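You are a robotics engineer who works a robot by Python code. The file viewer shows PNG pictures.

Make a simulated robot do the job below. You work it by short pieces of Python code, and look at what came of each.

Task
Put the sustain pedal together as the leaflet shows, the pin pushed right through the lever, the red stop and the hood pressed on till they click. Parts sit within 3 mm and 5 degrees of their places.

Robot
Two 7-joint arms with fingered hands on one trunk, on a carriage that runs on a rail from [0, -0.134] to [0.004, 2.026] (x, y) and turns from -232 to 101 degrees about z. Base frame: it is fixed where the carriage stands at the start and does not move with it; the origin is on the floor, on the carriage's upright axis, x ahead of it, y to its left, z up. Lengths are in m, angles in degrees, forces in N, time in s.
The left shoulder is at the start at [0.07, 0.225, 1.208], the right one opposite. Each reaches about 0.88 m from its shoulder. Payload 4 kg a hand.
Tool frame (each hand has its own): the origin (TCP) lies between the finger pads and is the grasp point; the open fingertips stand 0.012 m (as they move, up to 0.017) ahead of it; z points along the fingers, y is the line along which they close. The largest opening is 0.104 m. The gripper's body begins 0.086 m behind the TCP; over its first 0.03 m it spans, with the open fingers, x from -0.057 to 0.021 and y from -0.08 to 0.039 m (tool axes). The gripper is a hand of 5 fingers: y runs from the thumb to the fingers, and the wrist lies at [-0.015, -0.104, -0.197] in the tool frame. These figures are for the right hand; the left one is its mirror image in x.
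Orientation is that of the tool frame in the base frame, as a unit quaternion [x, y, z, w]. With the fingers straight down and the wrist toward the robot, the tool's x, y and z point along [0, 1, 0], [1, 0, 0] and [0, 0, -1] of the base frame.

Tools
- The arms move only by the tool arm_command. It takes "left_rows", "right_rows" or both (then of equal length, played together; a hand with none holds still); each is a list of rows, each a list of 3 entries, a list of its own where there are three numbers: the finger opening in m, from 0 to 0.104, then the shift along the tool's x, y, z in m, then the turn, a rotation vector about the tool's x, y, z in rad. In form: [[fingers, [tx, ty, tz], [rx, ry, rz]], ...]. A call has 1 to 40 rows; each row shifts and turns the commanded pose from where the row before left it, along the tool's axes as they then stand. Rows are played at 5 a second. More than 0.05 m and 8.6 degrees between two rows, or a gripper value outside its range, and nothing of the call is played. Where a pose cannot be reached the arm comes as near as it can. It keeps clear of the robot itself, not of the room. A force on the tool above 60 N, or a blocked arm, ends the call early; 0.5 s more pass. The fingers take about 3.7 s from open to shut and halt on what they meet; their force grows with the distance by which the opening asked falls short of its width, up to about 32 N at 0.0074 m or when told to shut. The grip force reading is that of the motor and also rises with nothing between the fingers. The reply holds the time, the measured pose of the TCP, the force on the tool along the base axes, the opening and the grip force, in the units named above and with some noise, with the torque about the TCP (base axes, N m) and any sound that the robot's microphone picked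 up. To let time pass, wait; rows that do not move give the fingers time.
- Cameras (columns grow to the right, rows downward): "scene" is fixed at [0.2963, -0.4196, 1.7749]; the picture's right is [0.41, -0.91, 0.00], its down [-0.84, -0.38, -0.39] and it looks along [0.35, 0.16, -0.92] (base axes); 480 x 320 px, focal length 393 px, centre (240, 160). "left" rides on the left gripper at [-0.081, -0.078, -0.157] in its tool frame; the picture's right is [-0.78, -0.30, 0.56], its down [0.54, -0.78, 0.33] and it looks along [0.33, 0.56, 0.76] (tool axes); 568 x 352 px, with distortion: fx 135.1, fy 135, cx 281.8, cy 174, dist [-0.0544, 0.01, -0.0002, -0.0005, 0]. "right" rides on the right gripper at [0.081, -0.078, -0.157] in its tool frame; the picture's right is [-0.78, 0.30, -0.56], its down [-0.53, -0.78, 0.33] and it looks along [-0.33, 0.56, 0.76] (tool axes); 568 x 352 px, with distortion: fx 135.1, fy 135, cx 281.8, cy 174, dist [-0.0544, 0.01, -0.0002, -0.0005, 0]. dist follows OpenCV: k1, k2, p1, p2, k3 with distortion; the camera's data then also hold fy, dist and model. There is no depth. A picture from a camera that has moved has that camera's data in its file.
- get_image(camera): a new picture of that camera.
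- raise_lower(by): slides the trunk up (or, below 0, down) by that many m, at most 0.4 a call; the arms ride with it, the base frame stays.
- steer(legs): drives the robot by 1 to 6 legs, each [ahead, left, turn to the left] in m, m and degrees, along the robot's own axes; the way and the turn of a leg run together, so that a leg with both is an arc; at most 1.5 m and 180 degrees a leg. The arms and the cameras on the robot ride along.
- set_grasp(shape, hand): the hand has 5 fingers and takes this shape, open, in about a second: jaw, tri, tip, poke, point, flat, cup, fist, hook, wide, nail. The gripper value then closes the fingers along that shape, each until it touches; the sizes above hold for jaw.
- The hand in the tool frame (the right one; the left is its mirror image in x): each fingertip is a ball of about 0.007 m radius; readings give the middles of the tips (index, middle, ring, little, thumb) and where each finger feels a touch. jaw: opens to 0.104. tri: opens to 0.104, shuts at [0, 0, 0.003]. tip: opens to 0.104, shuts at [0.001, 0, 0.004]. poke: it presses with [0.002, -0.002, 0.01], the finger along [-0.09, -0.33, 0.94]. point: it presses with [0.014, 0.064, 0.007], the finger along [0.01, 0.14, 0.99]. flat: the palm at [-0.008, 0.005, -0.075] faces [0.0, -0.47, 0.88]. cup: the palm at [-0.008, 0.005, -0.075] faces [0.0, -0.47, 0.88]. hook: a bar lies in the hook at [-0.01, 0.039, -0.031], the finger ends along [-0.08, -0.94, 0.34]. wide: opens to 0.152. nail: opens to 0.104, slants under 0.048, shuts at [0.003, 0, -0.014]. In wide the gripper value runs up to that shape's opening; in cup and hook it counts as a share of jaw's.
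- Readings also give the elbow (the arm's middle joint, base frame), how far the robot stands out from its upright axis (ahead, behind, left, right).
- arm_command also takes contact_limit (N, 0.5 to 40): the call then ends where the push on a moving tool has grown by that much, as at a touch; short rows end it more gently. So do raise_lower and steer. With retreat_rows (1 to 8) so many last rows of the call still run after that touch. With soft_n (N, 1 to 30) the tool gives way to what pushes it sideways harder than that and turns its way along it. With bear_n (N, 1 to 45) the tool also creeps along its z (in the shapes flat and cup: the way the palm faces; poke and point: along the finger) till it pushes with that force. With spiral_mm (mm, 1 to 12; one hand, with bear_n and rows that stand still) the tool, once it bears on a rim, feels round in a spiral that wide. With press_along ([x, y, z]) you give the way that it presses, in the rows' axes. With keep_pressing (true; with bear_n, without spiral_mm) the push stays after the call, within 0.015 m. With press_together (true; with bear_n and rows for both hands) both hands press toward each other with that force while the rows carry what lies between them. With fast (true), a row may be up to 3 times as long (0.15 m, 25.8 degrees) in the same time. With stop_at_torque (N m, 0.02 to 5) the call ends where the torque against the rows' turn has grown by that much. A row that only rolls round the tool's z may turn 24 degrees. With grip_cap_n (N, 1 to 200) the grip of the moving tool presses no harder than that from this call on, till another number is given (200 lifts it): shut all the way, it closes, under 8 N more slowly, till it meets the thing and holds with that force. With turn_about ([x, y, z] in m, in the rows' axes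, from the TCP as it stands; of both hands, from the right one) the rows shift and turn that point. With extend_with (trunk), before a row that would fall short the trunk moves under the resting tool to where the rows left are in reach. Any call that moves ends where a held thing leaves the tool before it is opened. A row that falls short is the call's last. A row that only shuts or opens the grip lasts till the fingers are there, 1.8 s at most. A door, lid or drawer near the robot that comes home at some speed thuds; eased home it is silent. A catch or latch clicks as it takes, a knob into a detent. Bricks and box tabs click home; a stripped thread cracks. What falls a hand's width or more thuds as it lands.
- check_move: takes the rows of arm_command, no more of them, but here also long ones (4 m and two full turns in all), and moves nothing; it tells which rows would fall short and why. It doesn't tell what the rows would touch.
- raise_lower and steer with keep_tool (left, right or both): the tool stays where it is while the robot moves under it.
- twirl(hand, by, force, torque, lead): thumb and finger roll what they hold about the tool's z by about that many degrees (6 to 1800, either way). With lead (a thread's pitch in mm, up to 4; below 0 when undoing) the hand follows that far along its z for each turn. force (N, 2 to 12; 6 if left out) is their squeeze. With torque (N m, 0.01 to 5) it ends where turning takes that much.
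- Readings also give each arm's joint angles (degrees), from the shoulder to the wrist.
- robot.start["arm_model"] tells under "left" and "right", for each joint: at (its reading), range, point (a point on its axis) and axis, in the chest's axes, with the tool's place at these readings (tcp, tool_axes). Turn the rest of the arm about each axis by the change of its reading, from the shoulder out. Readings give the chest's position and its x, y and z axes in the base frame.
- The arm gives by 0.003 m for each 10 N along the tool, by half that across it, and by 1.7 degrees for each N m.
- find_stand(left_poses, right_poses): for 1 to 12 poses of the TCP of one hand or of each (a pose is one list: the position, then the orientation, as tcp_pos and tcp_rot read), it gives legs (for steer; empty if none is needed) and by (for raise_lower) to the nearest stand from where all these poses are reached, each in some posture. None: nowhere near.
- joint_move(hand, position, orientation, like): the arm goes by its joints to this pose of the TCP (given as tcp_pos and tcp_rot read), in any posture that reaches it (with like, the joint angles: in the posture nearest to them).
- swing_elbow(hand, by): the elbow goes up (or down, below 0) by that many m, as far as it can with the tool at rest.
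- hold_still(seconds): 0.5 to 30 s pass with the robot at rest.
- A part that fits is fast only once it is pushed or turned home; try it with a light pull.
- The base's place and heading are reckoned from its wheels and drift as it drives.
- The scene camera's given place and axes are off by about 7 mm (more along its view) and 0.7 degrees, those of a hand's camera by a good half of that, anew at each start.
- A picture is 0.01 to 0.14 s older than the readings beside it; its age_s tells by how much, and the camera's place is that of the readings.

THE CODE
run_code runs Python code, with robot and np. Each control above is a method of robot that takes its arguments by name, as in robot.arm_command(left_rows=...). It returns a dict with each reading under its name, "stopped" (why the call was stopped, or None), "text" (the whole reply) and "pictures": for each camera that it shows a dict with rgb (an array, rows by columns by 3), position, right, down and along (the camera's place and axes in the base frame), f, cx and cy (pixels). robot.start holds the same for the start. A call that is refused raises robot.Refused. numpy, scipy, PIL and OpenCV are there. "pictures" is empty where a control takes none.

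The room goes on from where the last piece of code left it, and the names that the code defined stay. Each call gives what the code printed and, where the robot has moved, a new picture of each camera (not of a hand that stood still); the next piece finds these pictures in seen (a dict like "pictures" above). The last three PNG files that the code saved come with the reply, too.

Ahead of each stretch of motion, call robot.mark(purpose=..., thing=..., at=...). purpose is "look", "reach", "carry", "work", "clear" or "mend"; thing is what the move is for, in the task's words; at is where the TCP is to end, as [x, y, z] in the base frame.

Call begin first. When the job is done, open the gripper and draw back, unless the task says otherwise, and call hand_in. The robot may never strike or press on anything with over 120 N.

Request:
begin()

```text
The code runs in /workdir/runs/start0.
time: 0.0
left_tcp_pos: [0.6284, -0.0511, 1.2281]
left_tcp_rot: [0.706, 0.708, 0.0, 0.0]
left_force: [-0.6, 0.3, 0.0]
left_ft_torque: [0.02, -0.02, 0.01]
left_width: 0.1034
left_finger_force: 0.1
left_shape: jaw
left_fingertips: [[-0.0063, 0.0581, 0.003], [0.0112, 0.059, 0.0035], [0.0277, 0.0604, -0.0006], [0.0423, 0.057, -0.0188], [0.0001, -0.0581, 0.0014]]
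left_joint angles: [92.1, -2.7, -50.0, 69.0, 39.9, -107.9, 50.2]
left_elbow: [0.4082, 0.1925, 1.2331]
right_tcp_pos: [0.3416, -0.4724, 1.11]
right_tcp_rot: [0.707, 0.707, 0.0, 0.001]
right_force: [0.2, -0.5, 0.1]
right_ft_torque: [-0.01, 0.0, 0.02]
right_width: 0.1036
right_finger_force: 0.0
right_shape: jaw
right_fingertips: [[0.0051, 0.058, 0.0035], [-0.0108, 0.0586, 0.0037], [-0.0277, 0.0592, 0.0002], [-0.0437, 0.057, -0.019], [-0.0006, -0.059, 0.0024]]
right_joint angles: [-12.2, 59.7, 60.0, 127.8, 78.4, -106.8, 11.0]
right_elbow: [0.047, -0.5271, 1.05]
trunk travel left (down, up): [-0.703, 0.237]
robot x, y, heading: [-0.0018, -0.0016, -0.1]
stands out: [0.704, 0.228, 2.246, 0.595]
chest position: [-0.0007, 0.0004, 1.209]
chest axes: [[1.0, 0.0, 0.0], [0.0, 1.0, 0.0], [0.0, 0.0, 1.0]]
at 0 s; pictures: scene, right, left
```

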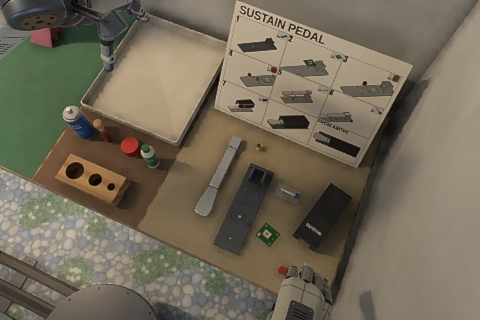

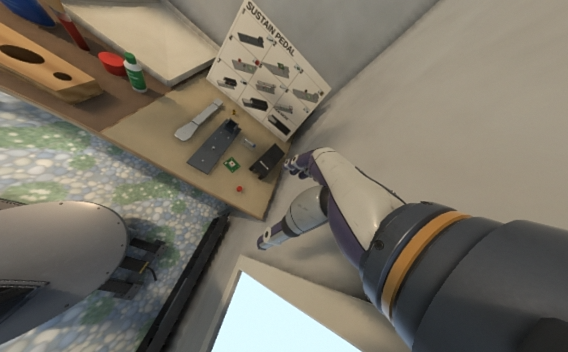

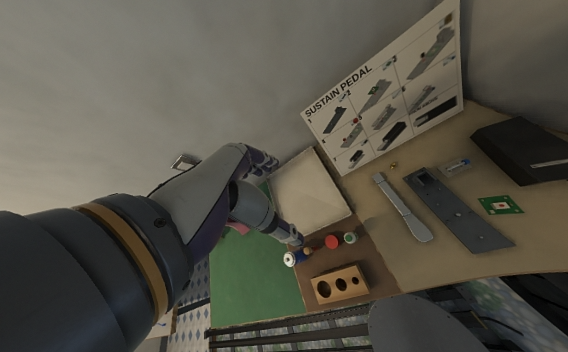

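```python
from PIL import Image
import cv2
print(robot.start.keys())
P=robot.start['pictures']
for k,v in P.items():
    print(k,{a:b for a,b in v.items() if a!='rgb'})
def crop(rgb,box,s,name):
    im=Image.fromarray(rgb).crop(box)
    im=im.resize((int(im.width*s),int(im.height*s)),Image.LANCZOS); im.save(name)
crop(P['scene']['rgb'],(205,0,420,175),6,'a.png')
crop(P['scene']['rgb'],(180,120,370,290),6,'b.png')
crop(P['left']['rgb'],(290,0,480,190),6,'c.png')
print(robot.start['arm_model'])
```

```text
dict_keys(['stopped', 'text', 'time', 'left_tcp_pos', 'left_tcp_rot', 'left_force', 'left_ft_torque', 'left_width', 'left_finger_force', 'left_shape', 'left_fingertips', 'left_joint angles', 'left_elbow', 'right_tcp_pos', 'right_tcp_rot', 'right_force', 'right_ft_torque', 'right_width', 'right_finger_force', 'right_shape', 'right_fingertips', 'right_joint angles', 'right_elbow', 'trunk travel left (down, up)', 'robot x, y, heading', 'stands out', 'chest position', 'chest axes', 'pictures', 'arm_model'])
scene {'position': array([ 0.2963, -0.4196,  1.7749]), 'right': array([ 0.4095, -0.9123,  0.    ]), 'down': array([-0.8416, -0.3777, -0.386 ]), 'along': array([ 0.3522,  0.1581, -0.9225]), 'f': 392.9, 'cx': 240.0, 'cy': 160.0, 'age_s': 0.031}
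right {'position': array([ 0.2649, -0.3913,  1.2669]), 'right': array([ 0.2964, -0.7756,  0.5573]), 'down': array([-0.7766, -0.5353, -0.3319]), 'along': array([ 0.5559, -0.3344, -0.7611]), 'f': 135.1, 'cx': 281.8, 'cy': 174.0, 'fy': 135.0, 'dist': array([-0.0544,  0.01  , -0.0002, -0.0005,  0.    ]), 'model': 'radial', 'age_s': 0.036}
left {'position': array([ 0.5517, -0.1325,  1.3847]), 'right': array([-0.295 , -0.7766, -0.5567]), 'down': array([-0.7774,  0.5338, -0.3327]), 'along': array([ 0.5555,  0.3346, -0.7612]), 'f': 135.1, 'cx': 281.8, 'cy': 174.0, 'fy': 135.0, 'dist': array([-0.0544,  0.01  , -0.0002, -0.0005,  0.    ]), 'model': 'radial', 'age_s': 0.016}
{'left': {'at': [92.08, -2.71, -49.96, 69.02, 39.88, -107.93, 50.23], 'range': [[-66.0, 170.0], [-23.0, 147.0], [-147.0, 147.0], [2.0, 144.0], [-164.0, 164.0], [-115.0, 115.0], [-172.0, 172.0]], 'point': [[0.07, 0.155, 0.0], [0.07, 0.225, 0.0], [0.1718, 0.2202, 0.0037], [0.4082, 0.1936, 0.0252], [0.4581, 0.1233, 0.0839], [0.5238, -0.0357, 0.2171], [0.5569, -0.0357, 0.1731]], 'axis': [[0.0, -1.0, 0.0], [-0.0363, 0.0, 0.9993], [-0.9982, 0.0473, -0.0362], [-0.0027, -0.6426, -0.7662], [-0.3018, 0.731, -0.612], [-0.6133, -0.6403, -0.4624], [-0.6016, -0.0007, 0.7988]], 'slides': [False, False, False, False, False, False, False], 'tcp': [0.6282, -0.0506, 0.0198], 'tool_axes': [[-0.0011, 1.0, 0.0001], [1.0, 0.0011, -0.0003], [-0.0003, 0.0001, -1.0]]}, 'right': {'at': [-12.19, 59.7, 60.02, 127.77, 78.37, -106.81, 11.04], 'range': [[-66.0, 170.0], [-23.0, 147.0], [-147.0, 147.0], [2.0, 144.0], [-164.0, 164.0], [-115.0, 115.0], [-172.0, 172.0]], 'point': [[0.07, -0.155, 0.0], [0.07, -0.225, 0.0], [0.0591, -0.3131, -0.0503], [0.0467, -0.5273, -0.1552], [0.1119, -0.5275, -0.0737], [0.2373, -0.4877, 0.0996], [0.2704, -0.4876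, 0.0556]], 'axis': [[0.0, -1.0, 0.0], [-0.9774, 0.0, 0.2112], [-0.1066, -0.8634, -0.4931], [-0.7555, -0.2521, 0.6047], [0.5763, 0.1833, 0.7964], [0.153, -0.9815, 0.1152], [0.6018, 0.0001, -0.7986]], 'slides': [False, False, False, False, False, False, False], 'tcp': [0.3418, -0.4726, -0.0977], 'tool_axes': [[-0.0001, 1.0, 0.0001], [1.0, 0.0001, 0.0], [0.0, 0.0001, -1.0]]}}
at 0 s; pictures: a.png, b.png, c.png
```

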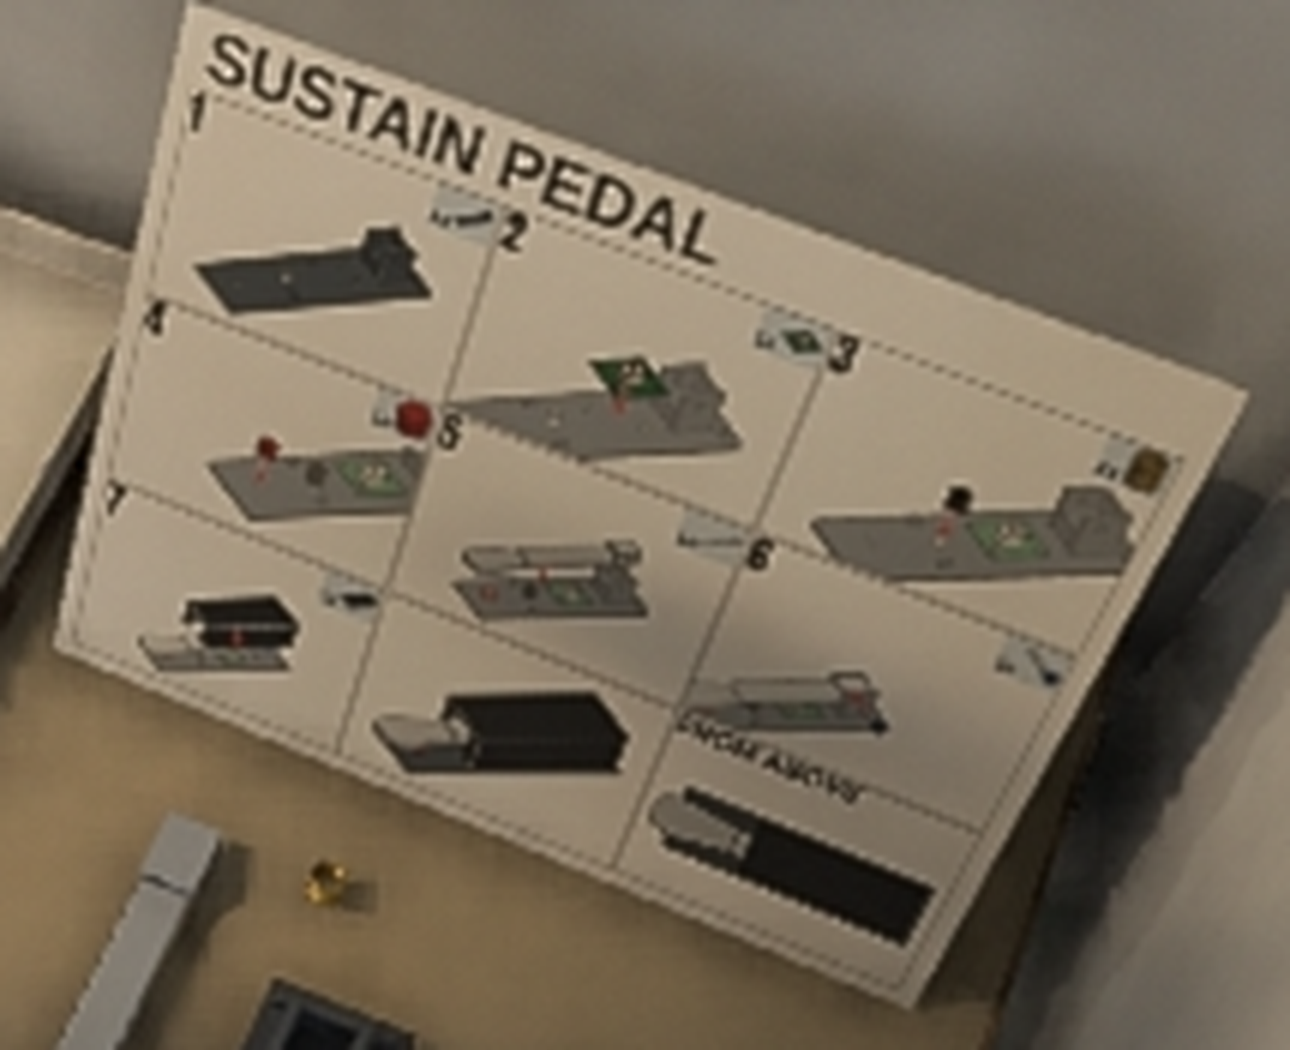

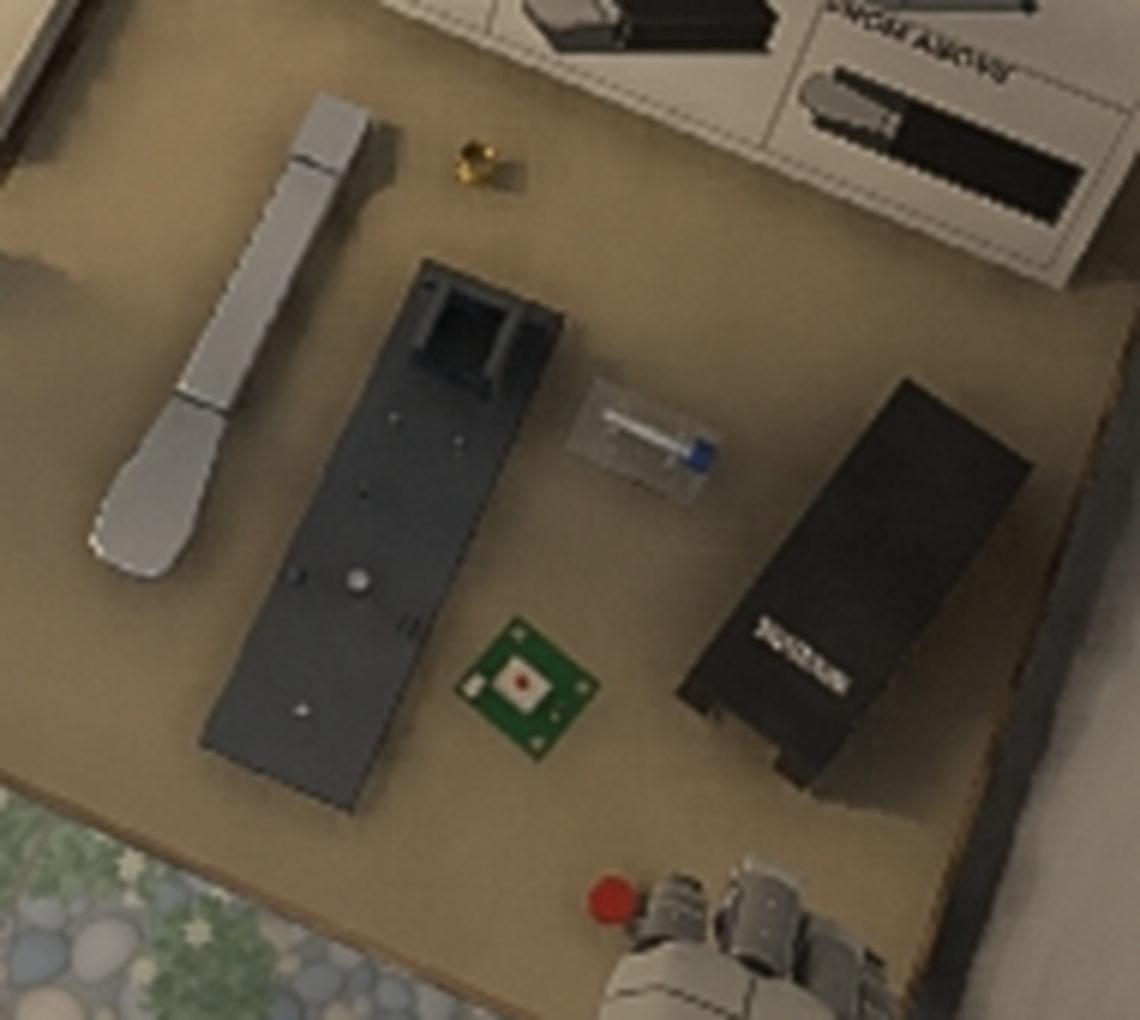

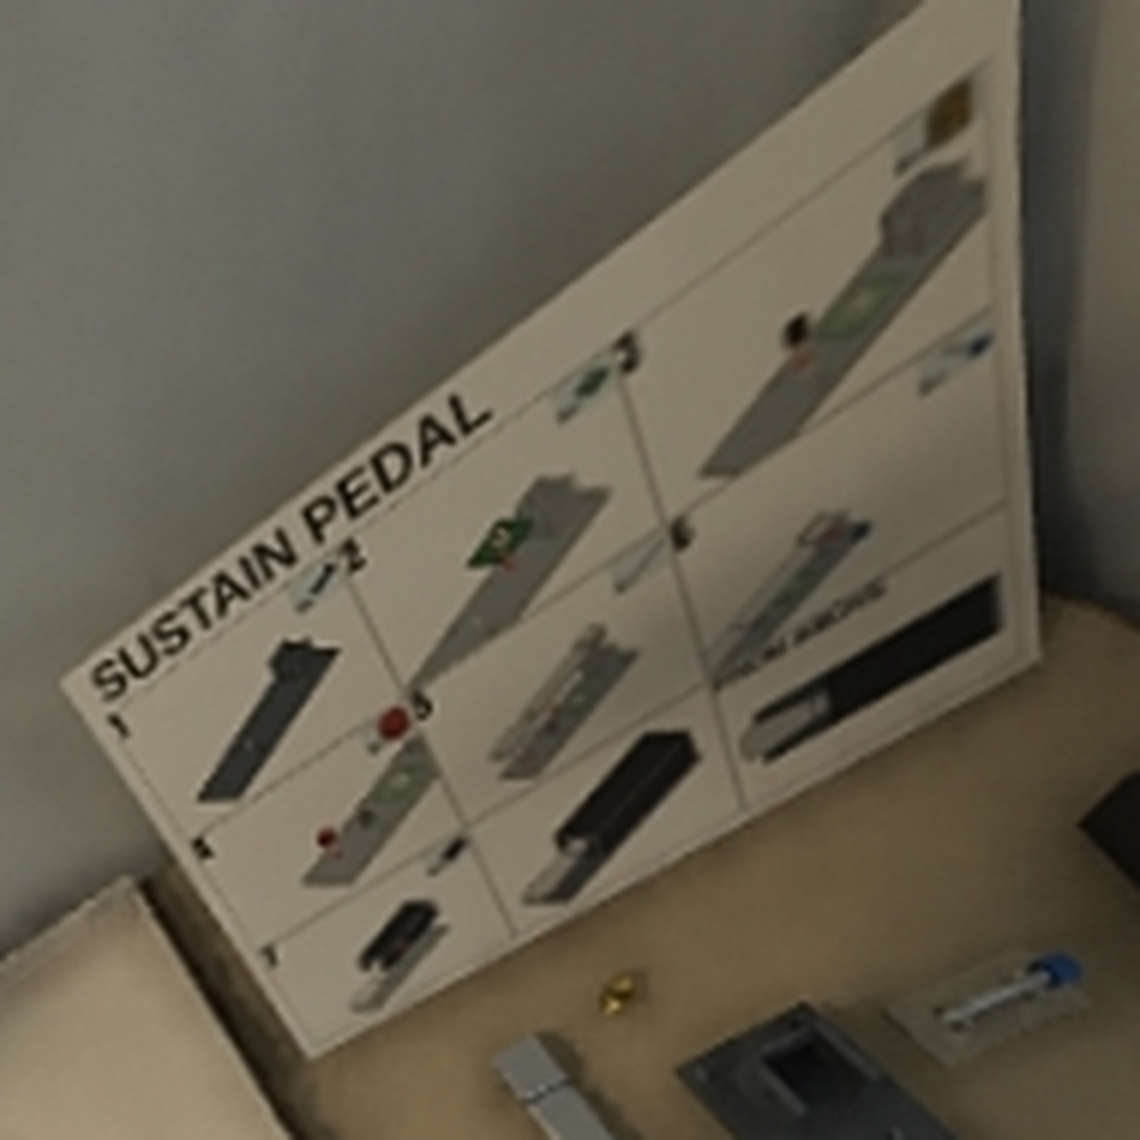

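```python
from scipy.spatial.transform import Rotation as Rot
from scipy.optimize import least_squares
def grab(cam,n=8):
    ims=[];p=None
    for i in range(n):
        r=robot.get_image(camera=cam); p=r['pictures'][cam]; ims.append(p['rgb'].astype(np.float32))
    q=dict(p); q['rgb']=np.clip(np.mean(ims,0)+.5,0,255).astype(np.uint8); q['fl']=np.mean(ims,0); q['r']={k:v for k,v in r.items() if k!='pictures'}
    return q
def KD(p):
    K=np.array([[p['f'],0,p['cx']],[0,p.get('fy',p['f']),p['cy']],[0,0,1.]]); D=np.array(p.get('dist',np.zeros(5)),float); return K,D
def ray(p,u,v):
    K,D=KD(p)
    x=cv2.undistortPointsIter(np.array([[[u,v]]],float),K,D,None,None,(3,100,1e-9))[0,0]
    d=p['right']*x[0]+p['down']*x[1]+p['along']; return d/np.linalg.norm(d)
def onz(p,u,v,z):
    d=ray(p,u,v); return p['position']+d*(z-p['position'][2])/d[2]
def proj(p,X):
    X=np.atleast_2d(X)-p['position']; K,D=KD(p)
    c=np.stack([X@p['right'],X@p['down'],X@p['along']],1)
    return cv2.projectPoints(c,np.zeros(3),np.zeros(3),K,D)[0][:,0]
def tri(obs):
    A=np.zeros((3,3));b=np.zeros(3)
    for p,u,v in obs:
        d=ray(p,u,v);M=np.eye(3)-np.outer(d,d);A+=M;b+=M@p['position']
    X=np.linalg.solve(A,b)
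    return X,[np.round(proj(p,X)[0]-[u,v],1) for p,u,v in obs]
def crop(rgb,box,s,name,gain=1.0,gam=1.0):
    a=np.asarray(rgb,np.float32)[box[1]:box[3],box[0]:box[2]]
    a=cv2.resize(a,None,fx=s,fy=s,interpolation=cv2.INTER_CUBIC)
    a=255*np.clip(a*gain/255,0,1)**gam
    Image.fromarray(a.astype(np.uint8)).save(name)
S0=grab('scene',16);L0=grab('left',16);R0=grab('right',16)
print(S0['r'].get('time'))
crop(S0['fl'],(185,125,365,285),7,'a.png',1.3,.8)
crop(L0['fl'],(360,110,568,270),6,'b.png',1.4,.8)
crop(R0['fl'],(165,90,295,205),9,'c.png',1.2,.8)
```

```text
None
at 0 s; pictures: a.png, b.png, c.png
```

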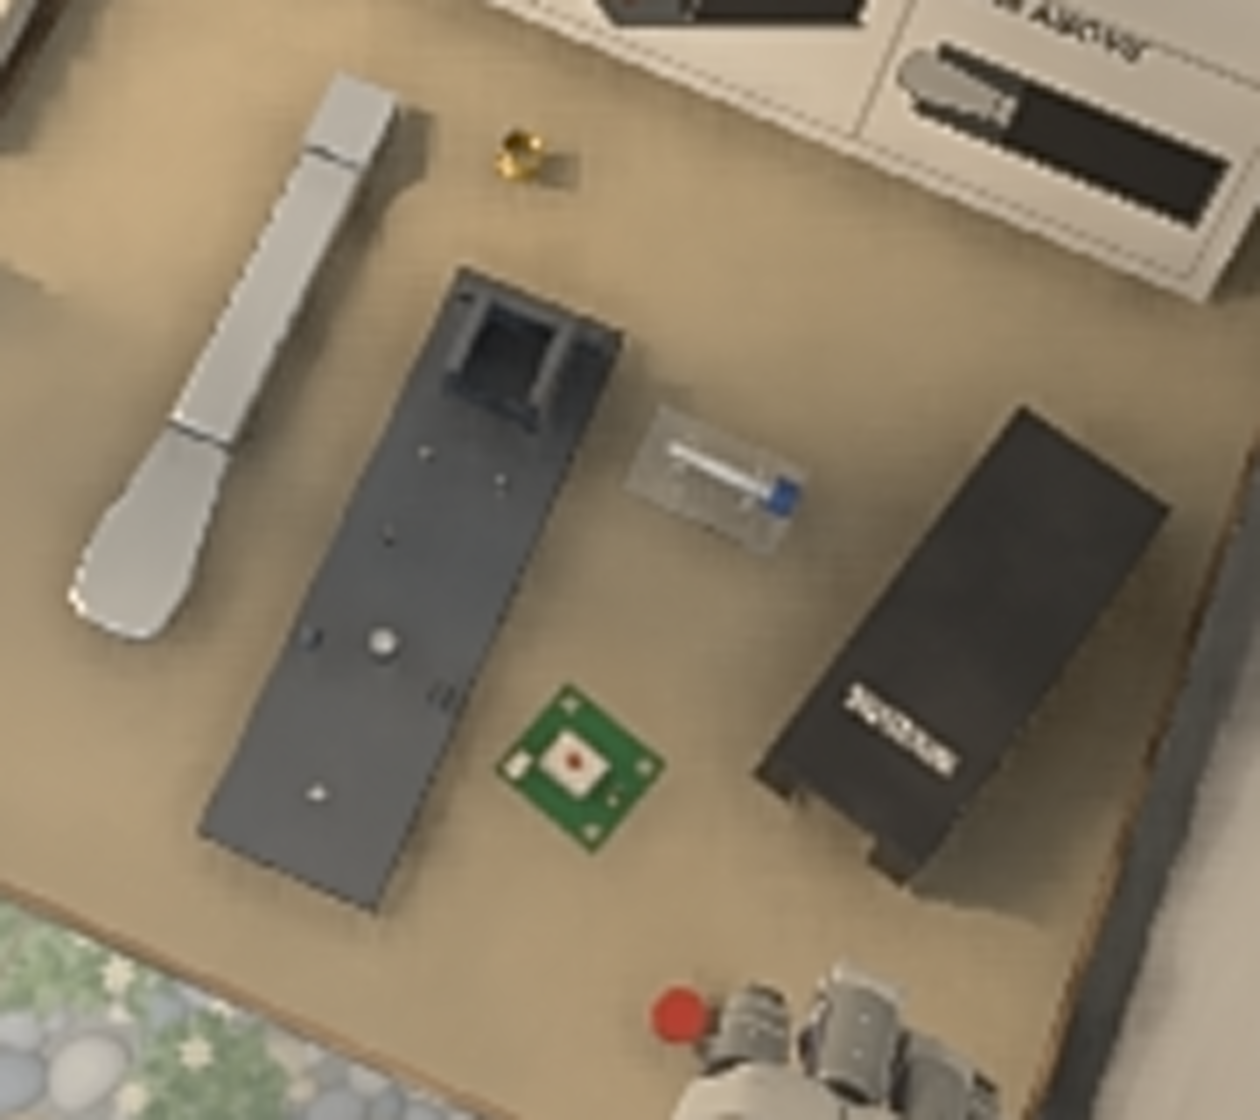

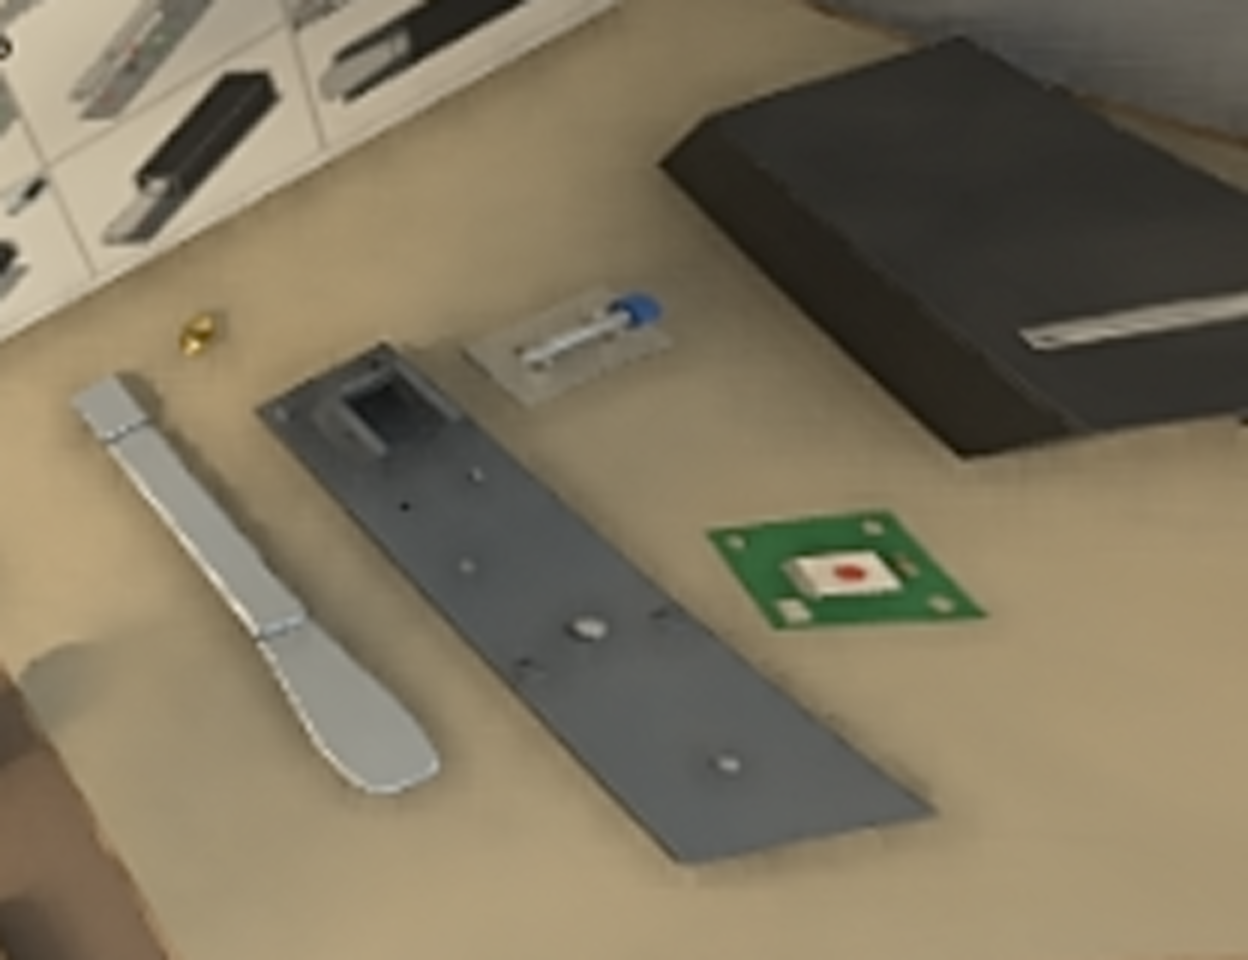

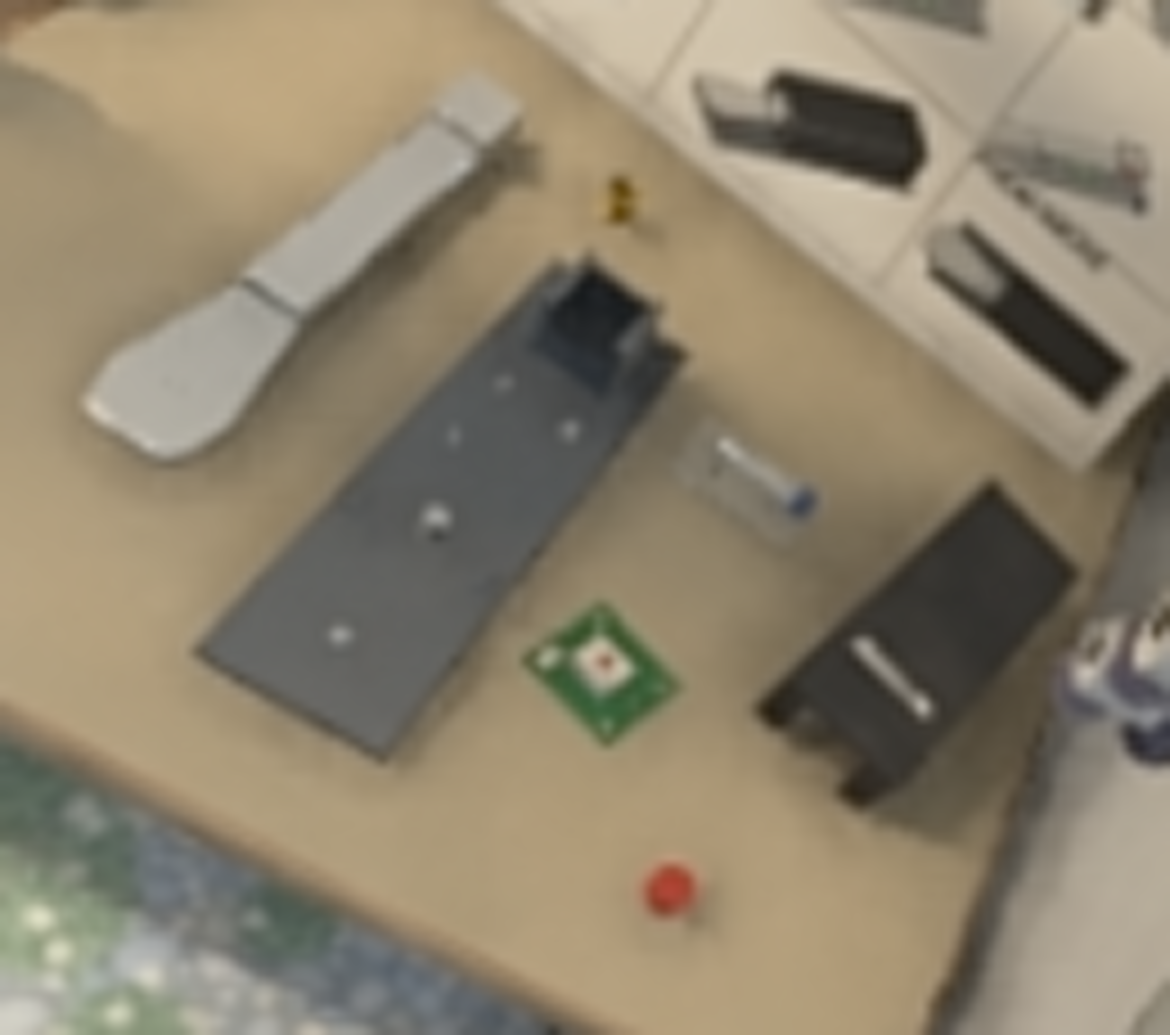

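```python
def c2p(box,s,x,y): return (box[0]+(x+.5)/s-.5, box[1]+(y+.5)/s-.5)
bS=((185,125),7);bL=((360,110),6);bR=((165,90),9)
F={
'baseNL':[(198,832),(680,862),(195,652)],
'baseNR':[(376,913),(937,811),(385,760)],
'baseFR':[(626,333),(386,341),(690,352)],
'baseFL':[(461,266),(254,410),(556,260)],
'stud':[(317,793),(728,764),(340,635)],
'boss':[(383,641),(591,628),(435,517)],
'pegFL':[(425,452),(405,506),(503,383)],
'pegFR':[(501,480),(477,474),(569,430)],
'pegNL':[(389,534),(467,566),(454,435)],
'btn':[(574,761),(850,573),(605,662)],
'pcbA':[(568,682),(706,531),(603,600)],
'pcbB':[(667,765),(889,510),(683,684)],
'pcbC':[(594,854),(989,616),(608,748)],
'pcbD':[(495,768),(776,630),(520,659)],
'spring':[(520,155),(199,335),(620,200)],
'pinhead':[(784,497),(638,310),(801,502)],
'pintip':[(670,447),(525,360),(718,443)],
'hoodFR':[(1171,509),(962,36),(1079,572)],
'hoodFL':[(1023,405),(712,117),(994,480)],
'red':[(680,1015),None,(670,890)],
}
OBS={}
for k,v in F.items():
    obs=[(p,)+c2p(*b,*c) for p,b,c in zip((S0,L0,R0),(bS,bL,bR),v) if c]
    OBS[k]=obs
    X,e=tri(obs);print(k,X.round(4),e)
src=np.float32([[236.5,0.3],[412.6,65],[356.6,167.6],[213.7,107.6]])
H=cv2.getPerspectiveTransform(src,np.float32([[0,0],[1500,0],[1500,1050],[0,1050]]))
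Image.fromarray(np.clip(cv2.warpPerspective(S0['fl'],H,(1500,1050),flags=cv2.INTER_LANCZOS4)*1.35,0,255).astype(np.uint8)).save('a.png')
src=np.float32([[299.5,113],[459.5,-9],[463,110],[341.5,176]])
H=cv2.getPerspectiveTransform(src,np.float32([[0,0],[1500,0],[1500,1050],[0,1050]]))
Image.fromarray(np.clip(cv2.warpPerspective(L0['fl'],H,(1500,1050),flags=cv2.INTER_LANCZOS4)*1.7,0,255).astype(np.uint8)).save('b.png')
```

```text
baseNL [ 0.4303 -0.2867  0.826 ] [array([-0.5,  1.2]), array([-1.1,  1.3]), array([ 2.3, -0.8])]
baseNR [ 0.4298 -0.3541  0.8295] [array([-0.4,  1.3]), array([-1.8,  1.6]), array([ 2.2, -0.9])]
baseFR [ 0.6587 -0.3523  0.8342] [array([-0. ,  0.6]), array([-1.3,  2.1]), array([ 1.9, -0.4])]
baseFL [ 0.66   -0.2859  0.8288] [array([-0.1,  0.7]), array([-1.1,  1.7]), array([ 1.9, -0.3])]
stud [ 0.4571 -0.3195  0.8374] [array([-0.5,  1.3]), array([-1.4,  1.5]), array([ 2.3, -0.7])]
boss [ 0.5135 -0.3193  0.8429] [array([-0.3,  1.3]), array([-1.5,  1.8]), array([ 2.3, -0.7])]
pegFL [ 0.586  -0.3041  0.8344] [array([-0. ,  0.9]), array([-1.3,  1.8]), array([ 2. , -0.5])]
pegFR [ 0.5855 -0.3343  0.8367] [array([0.1, 1.5]), array([-1.8,  2. ]), array([ 2.1, -0.8])]
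pegNL [ 0.5521 -0.3045  0.8356] [array([-0.2,  1. ]), array([-1.3,  1.9]), array([ 2.3, -0.5])]
btn [ 0.503  -0.3959  0.838 ] [array([-0.3,  1.3]), array([-2.3,  1.7]), array([ 1.9, -0.8])]
pcbA [ 0.5309 -0.3825  0.8276] [array([-0.3,  0.9]), array([-1.7,  1.7]), array([ 1.9, -0.5])]
pcbB [ 0.5175 -0.4253  0.8295] [array([-0.2,  1. ]), array([-2.3,  1.8]), array([ 1.8, -0.7])]
pcbC [ 0.4785 -0.4142  0.8274] [array([-0.3,  1.4]), array([-2.7,  1.7]), array([ 2. , -0.9])]
pcbD [ 0.4917 -0.3707  0.8257] [array([-0.7,  1.4]), array([-2. ,  1.5]), array([ 2.2, -0.7])]
spring [ 0.7085 -0.2893  0.8343] [array([0.1, 0.7]), array([-1.2,  2.1]), array([ 2.1, -0.4])]
pinhead [ 0.6194 -0.427   0.8429] [array([-0.4,  1. ]), array([-2.2,  2.1]), array([ 2.1, -0.5])]
pintip [ 0.6213 -0.3839  0.84  ] [array([-0.1,  1.1]), array([-1.7,  1.9]), array([ 1.9, -0.6])]
hoodFR [ 0.6599 -0.5493  0.8718] [array([-0.3,  1. ]), array([-4.6,  3.3]), array([ 1.9, -0.5])]
hoodFL [ 0.6755 -0.4917  0.8692] [array([0. , 1.2]), array([-2.6,  2.2]), array([ 1.5, -0.6])]
red [ 0.4501 -0.462   0.7896] [array([0.1, 0.1]), array([-0. , -0.1])]
at 0 s; pictures: a.png, b.png
```

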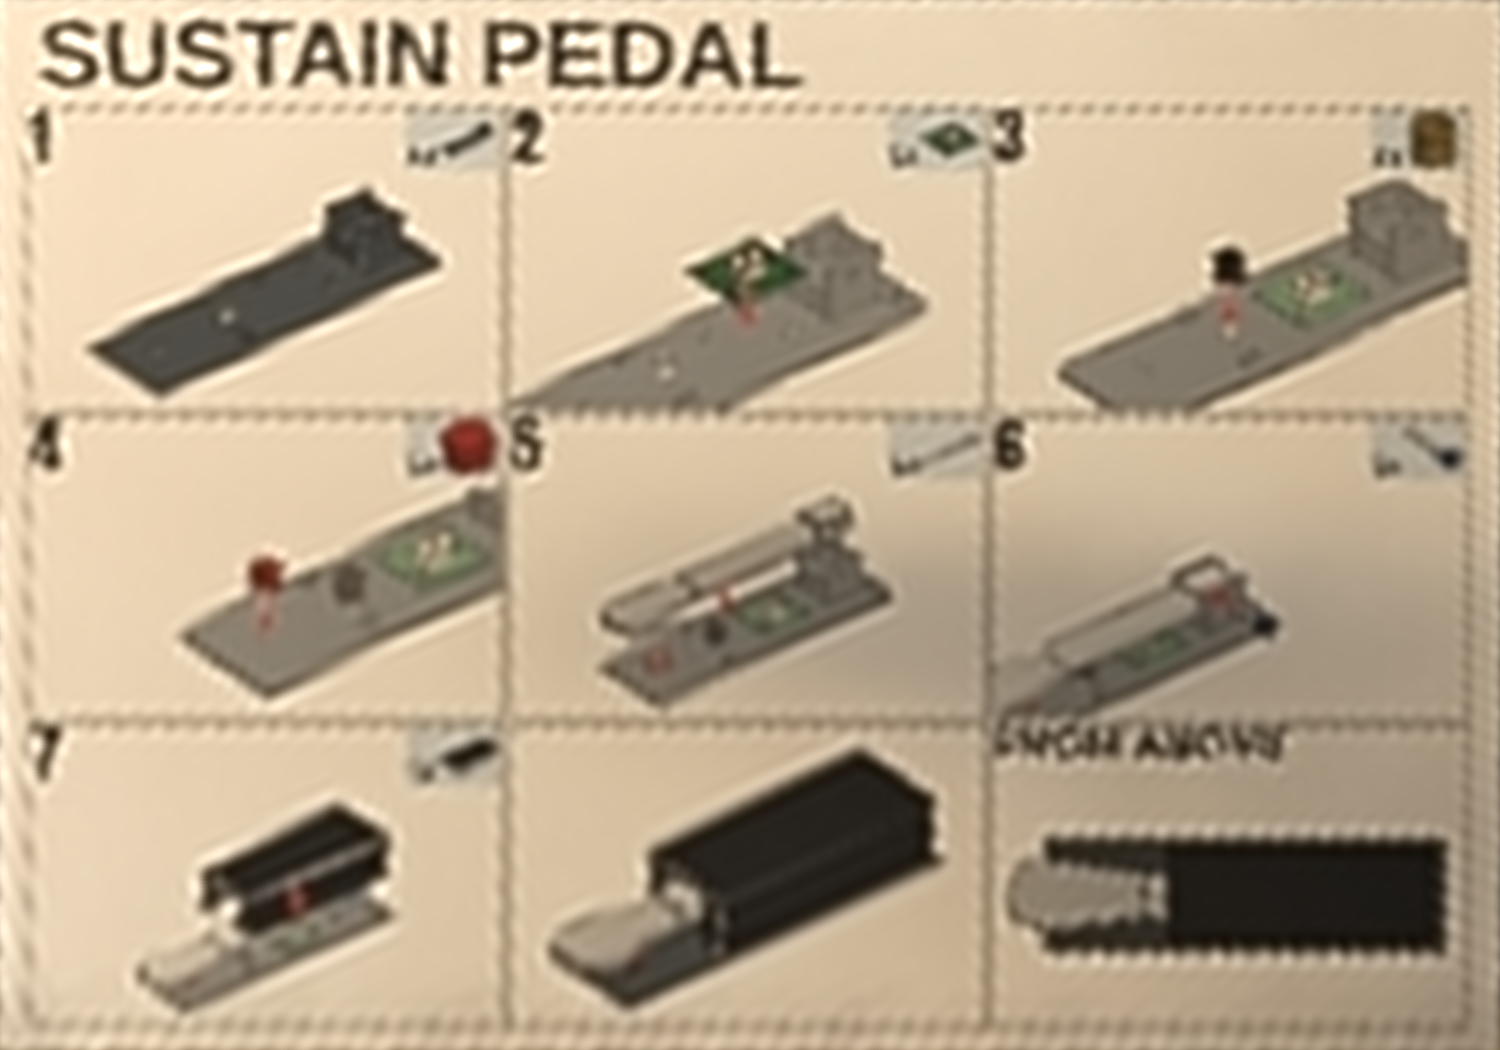

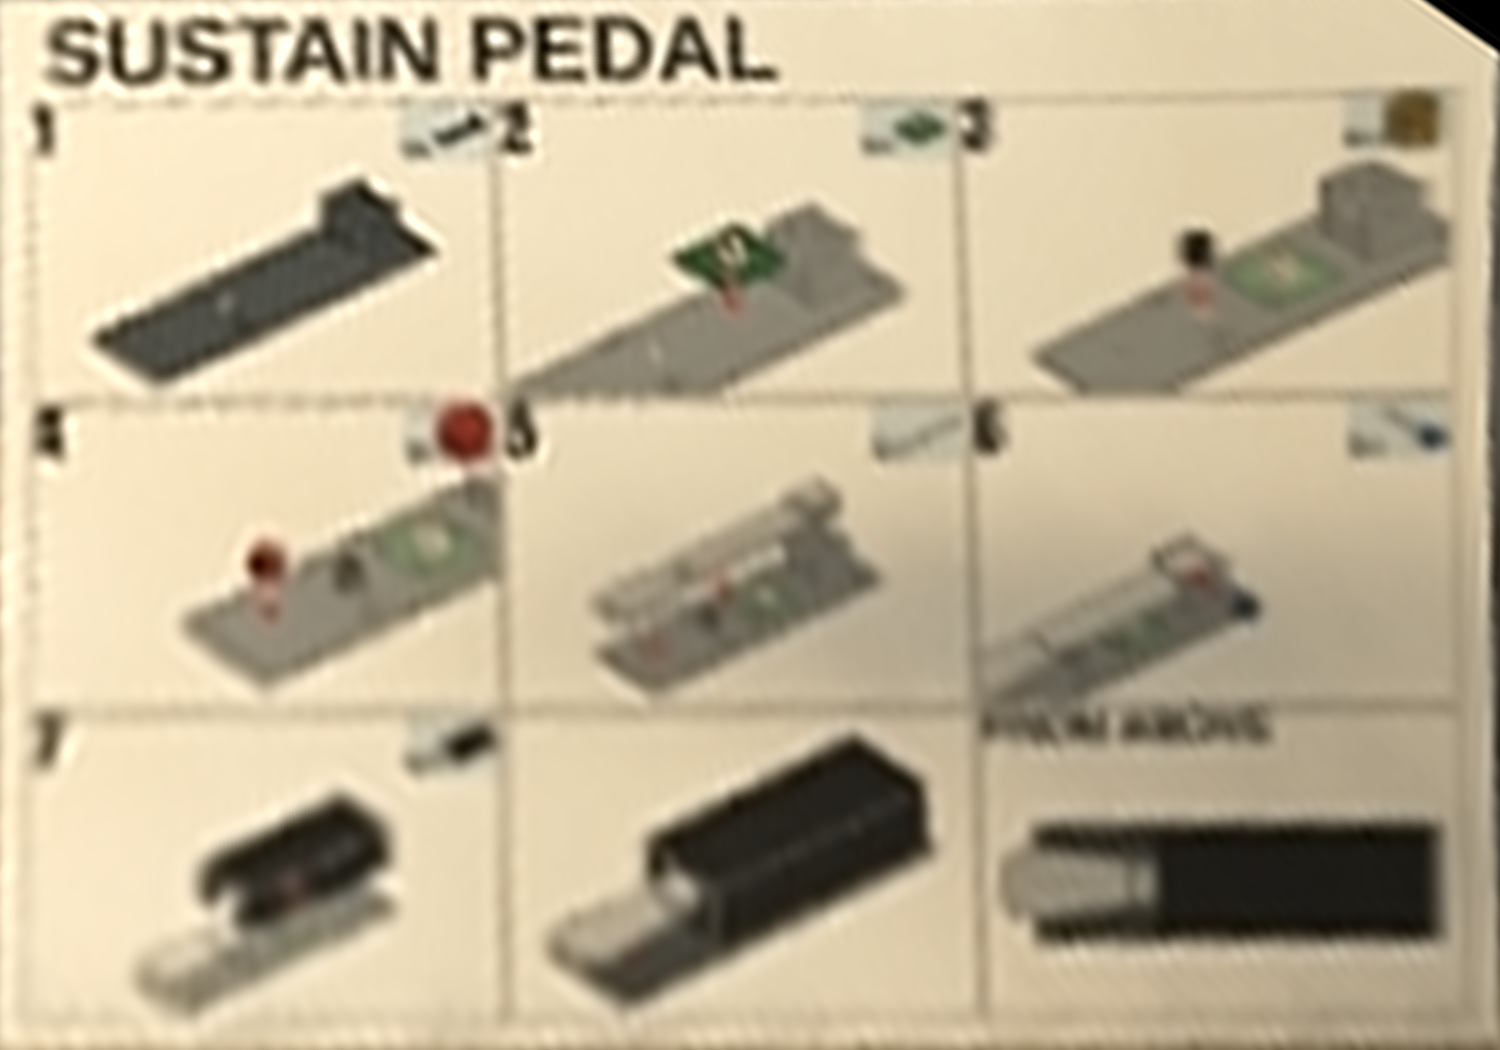

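```python
crop(R0['fl'],(0,0,568,352),2.5,'a.png',1.2,.8)
crop(S0['fl'],(0,0,480,320),3,'b.png',1.2,.8)
crop(L0['fl'],(0,0,568,352),2.5,'c.png',1.4,.8)
print(robot.start['text'])
print(S0['r'])
```

```text
time: 0.0
left_tcp_pos: [0.6284, -0.0511, 1.2281]
left_tcp_rot: [0.706, 0.708, 0.0, 0.0]
left_force: [-0.6, 0.3, 0.0]
left_ft_torque: [0.02, -0.02, 0.01]
left_width: 0.1034
left_finger_force: 0.1
left_shape: jaw
left_fingertips: [[-0.0063, 0.0581, 0.003], [0.0112, 0.059, 0.0035], [0.0277, 0.0604, -0.0006], [0.0423, 0.057, -0.0188], [0.0001, -0.0581, 0.0014]]
left_joint angles: [92.1, -2.7, -50.0, 69.0, 39.9, -107.9, 50.2]
left_elbow: [0.4082, 0.1925, 1.2331]
right_tcp_pos: [0.3416, -0.4724, 1.11]
right_tcp_rot: [0.707, 0.707, 0.0, 0.001]
right_force: [0.2, -0.5, 0.1]
right_ft_torque: [-0.01, 0.0, 0.02]
right_width: 0.1036
right_finger_force: 0.0
right_shape: jaw
right_fingertips: [[0.0051, 0.058, 0.0035], [-0.0108, 0.0586, 0.0037], [-0.0277, 0.0592, 0.0002], [-0.0437, 0.057, -0.019], [-0.0006, -0.059, 0.0024]]
right_joint angles: [-12.2, 59.7, 60.0, 127.8, 78.4, -106.8, 11.0]
right_elbow: [0.047, -0.5271, 1.05]
trunk travel left (down, up): [-0.703, 0.237]
robot x, y, heading: [-0.0018, -0.0016, -0.1]
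stands out: [0.704, 0.228, 2.246, 0.595]
chest position: [-0.0007, 0.0004, 1.209]
chest axes: [[1.0, 0.0, 0.0], [0.0, 1.0, 0.0], [0.0, 0.0, 1.0]]
{'stopped': None, 'text': 'taken', 'taken': ''}
at 0 s; pictures: a.png, b.png, c.png
```

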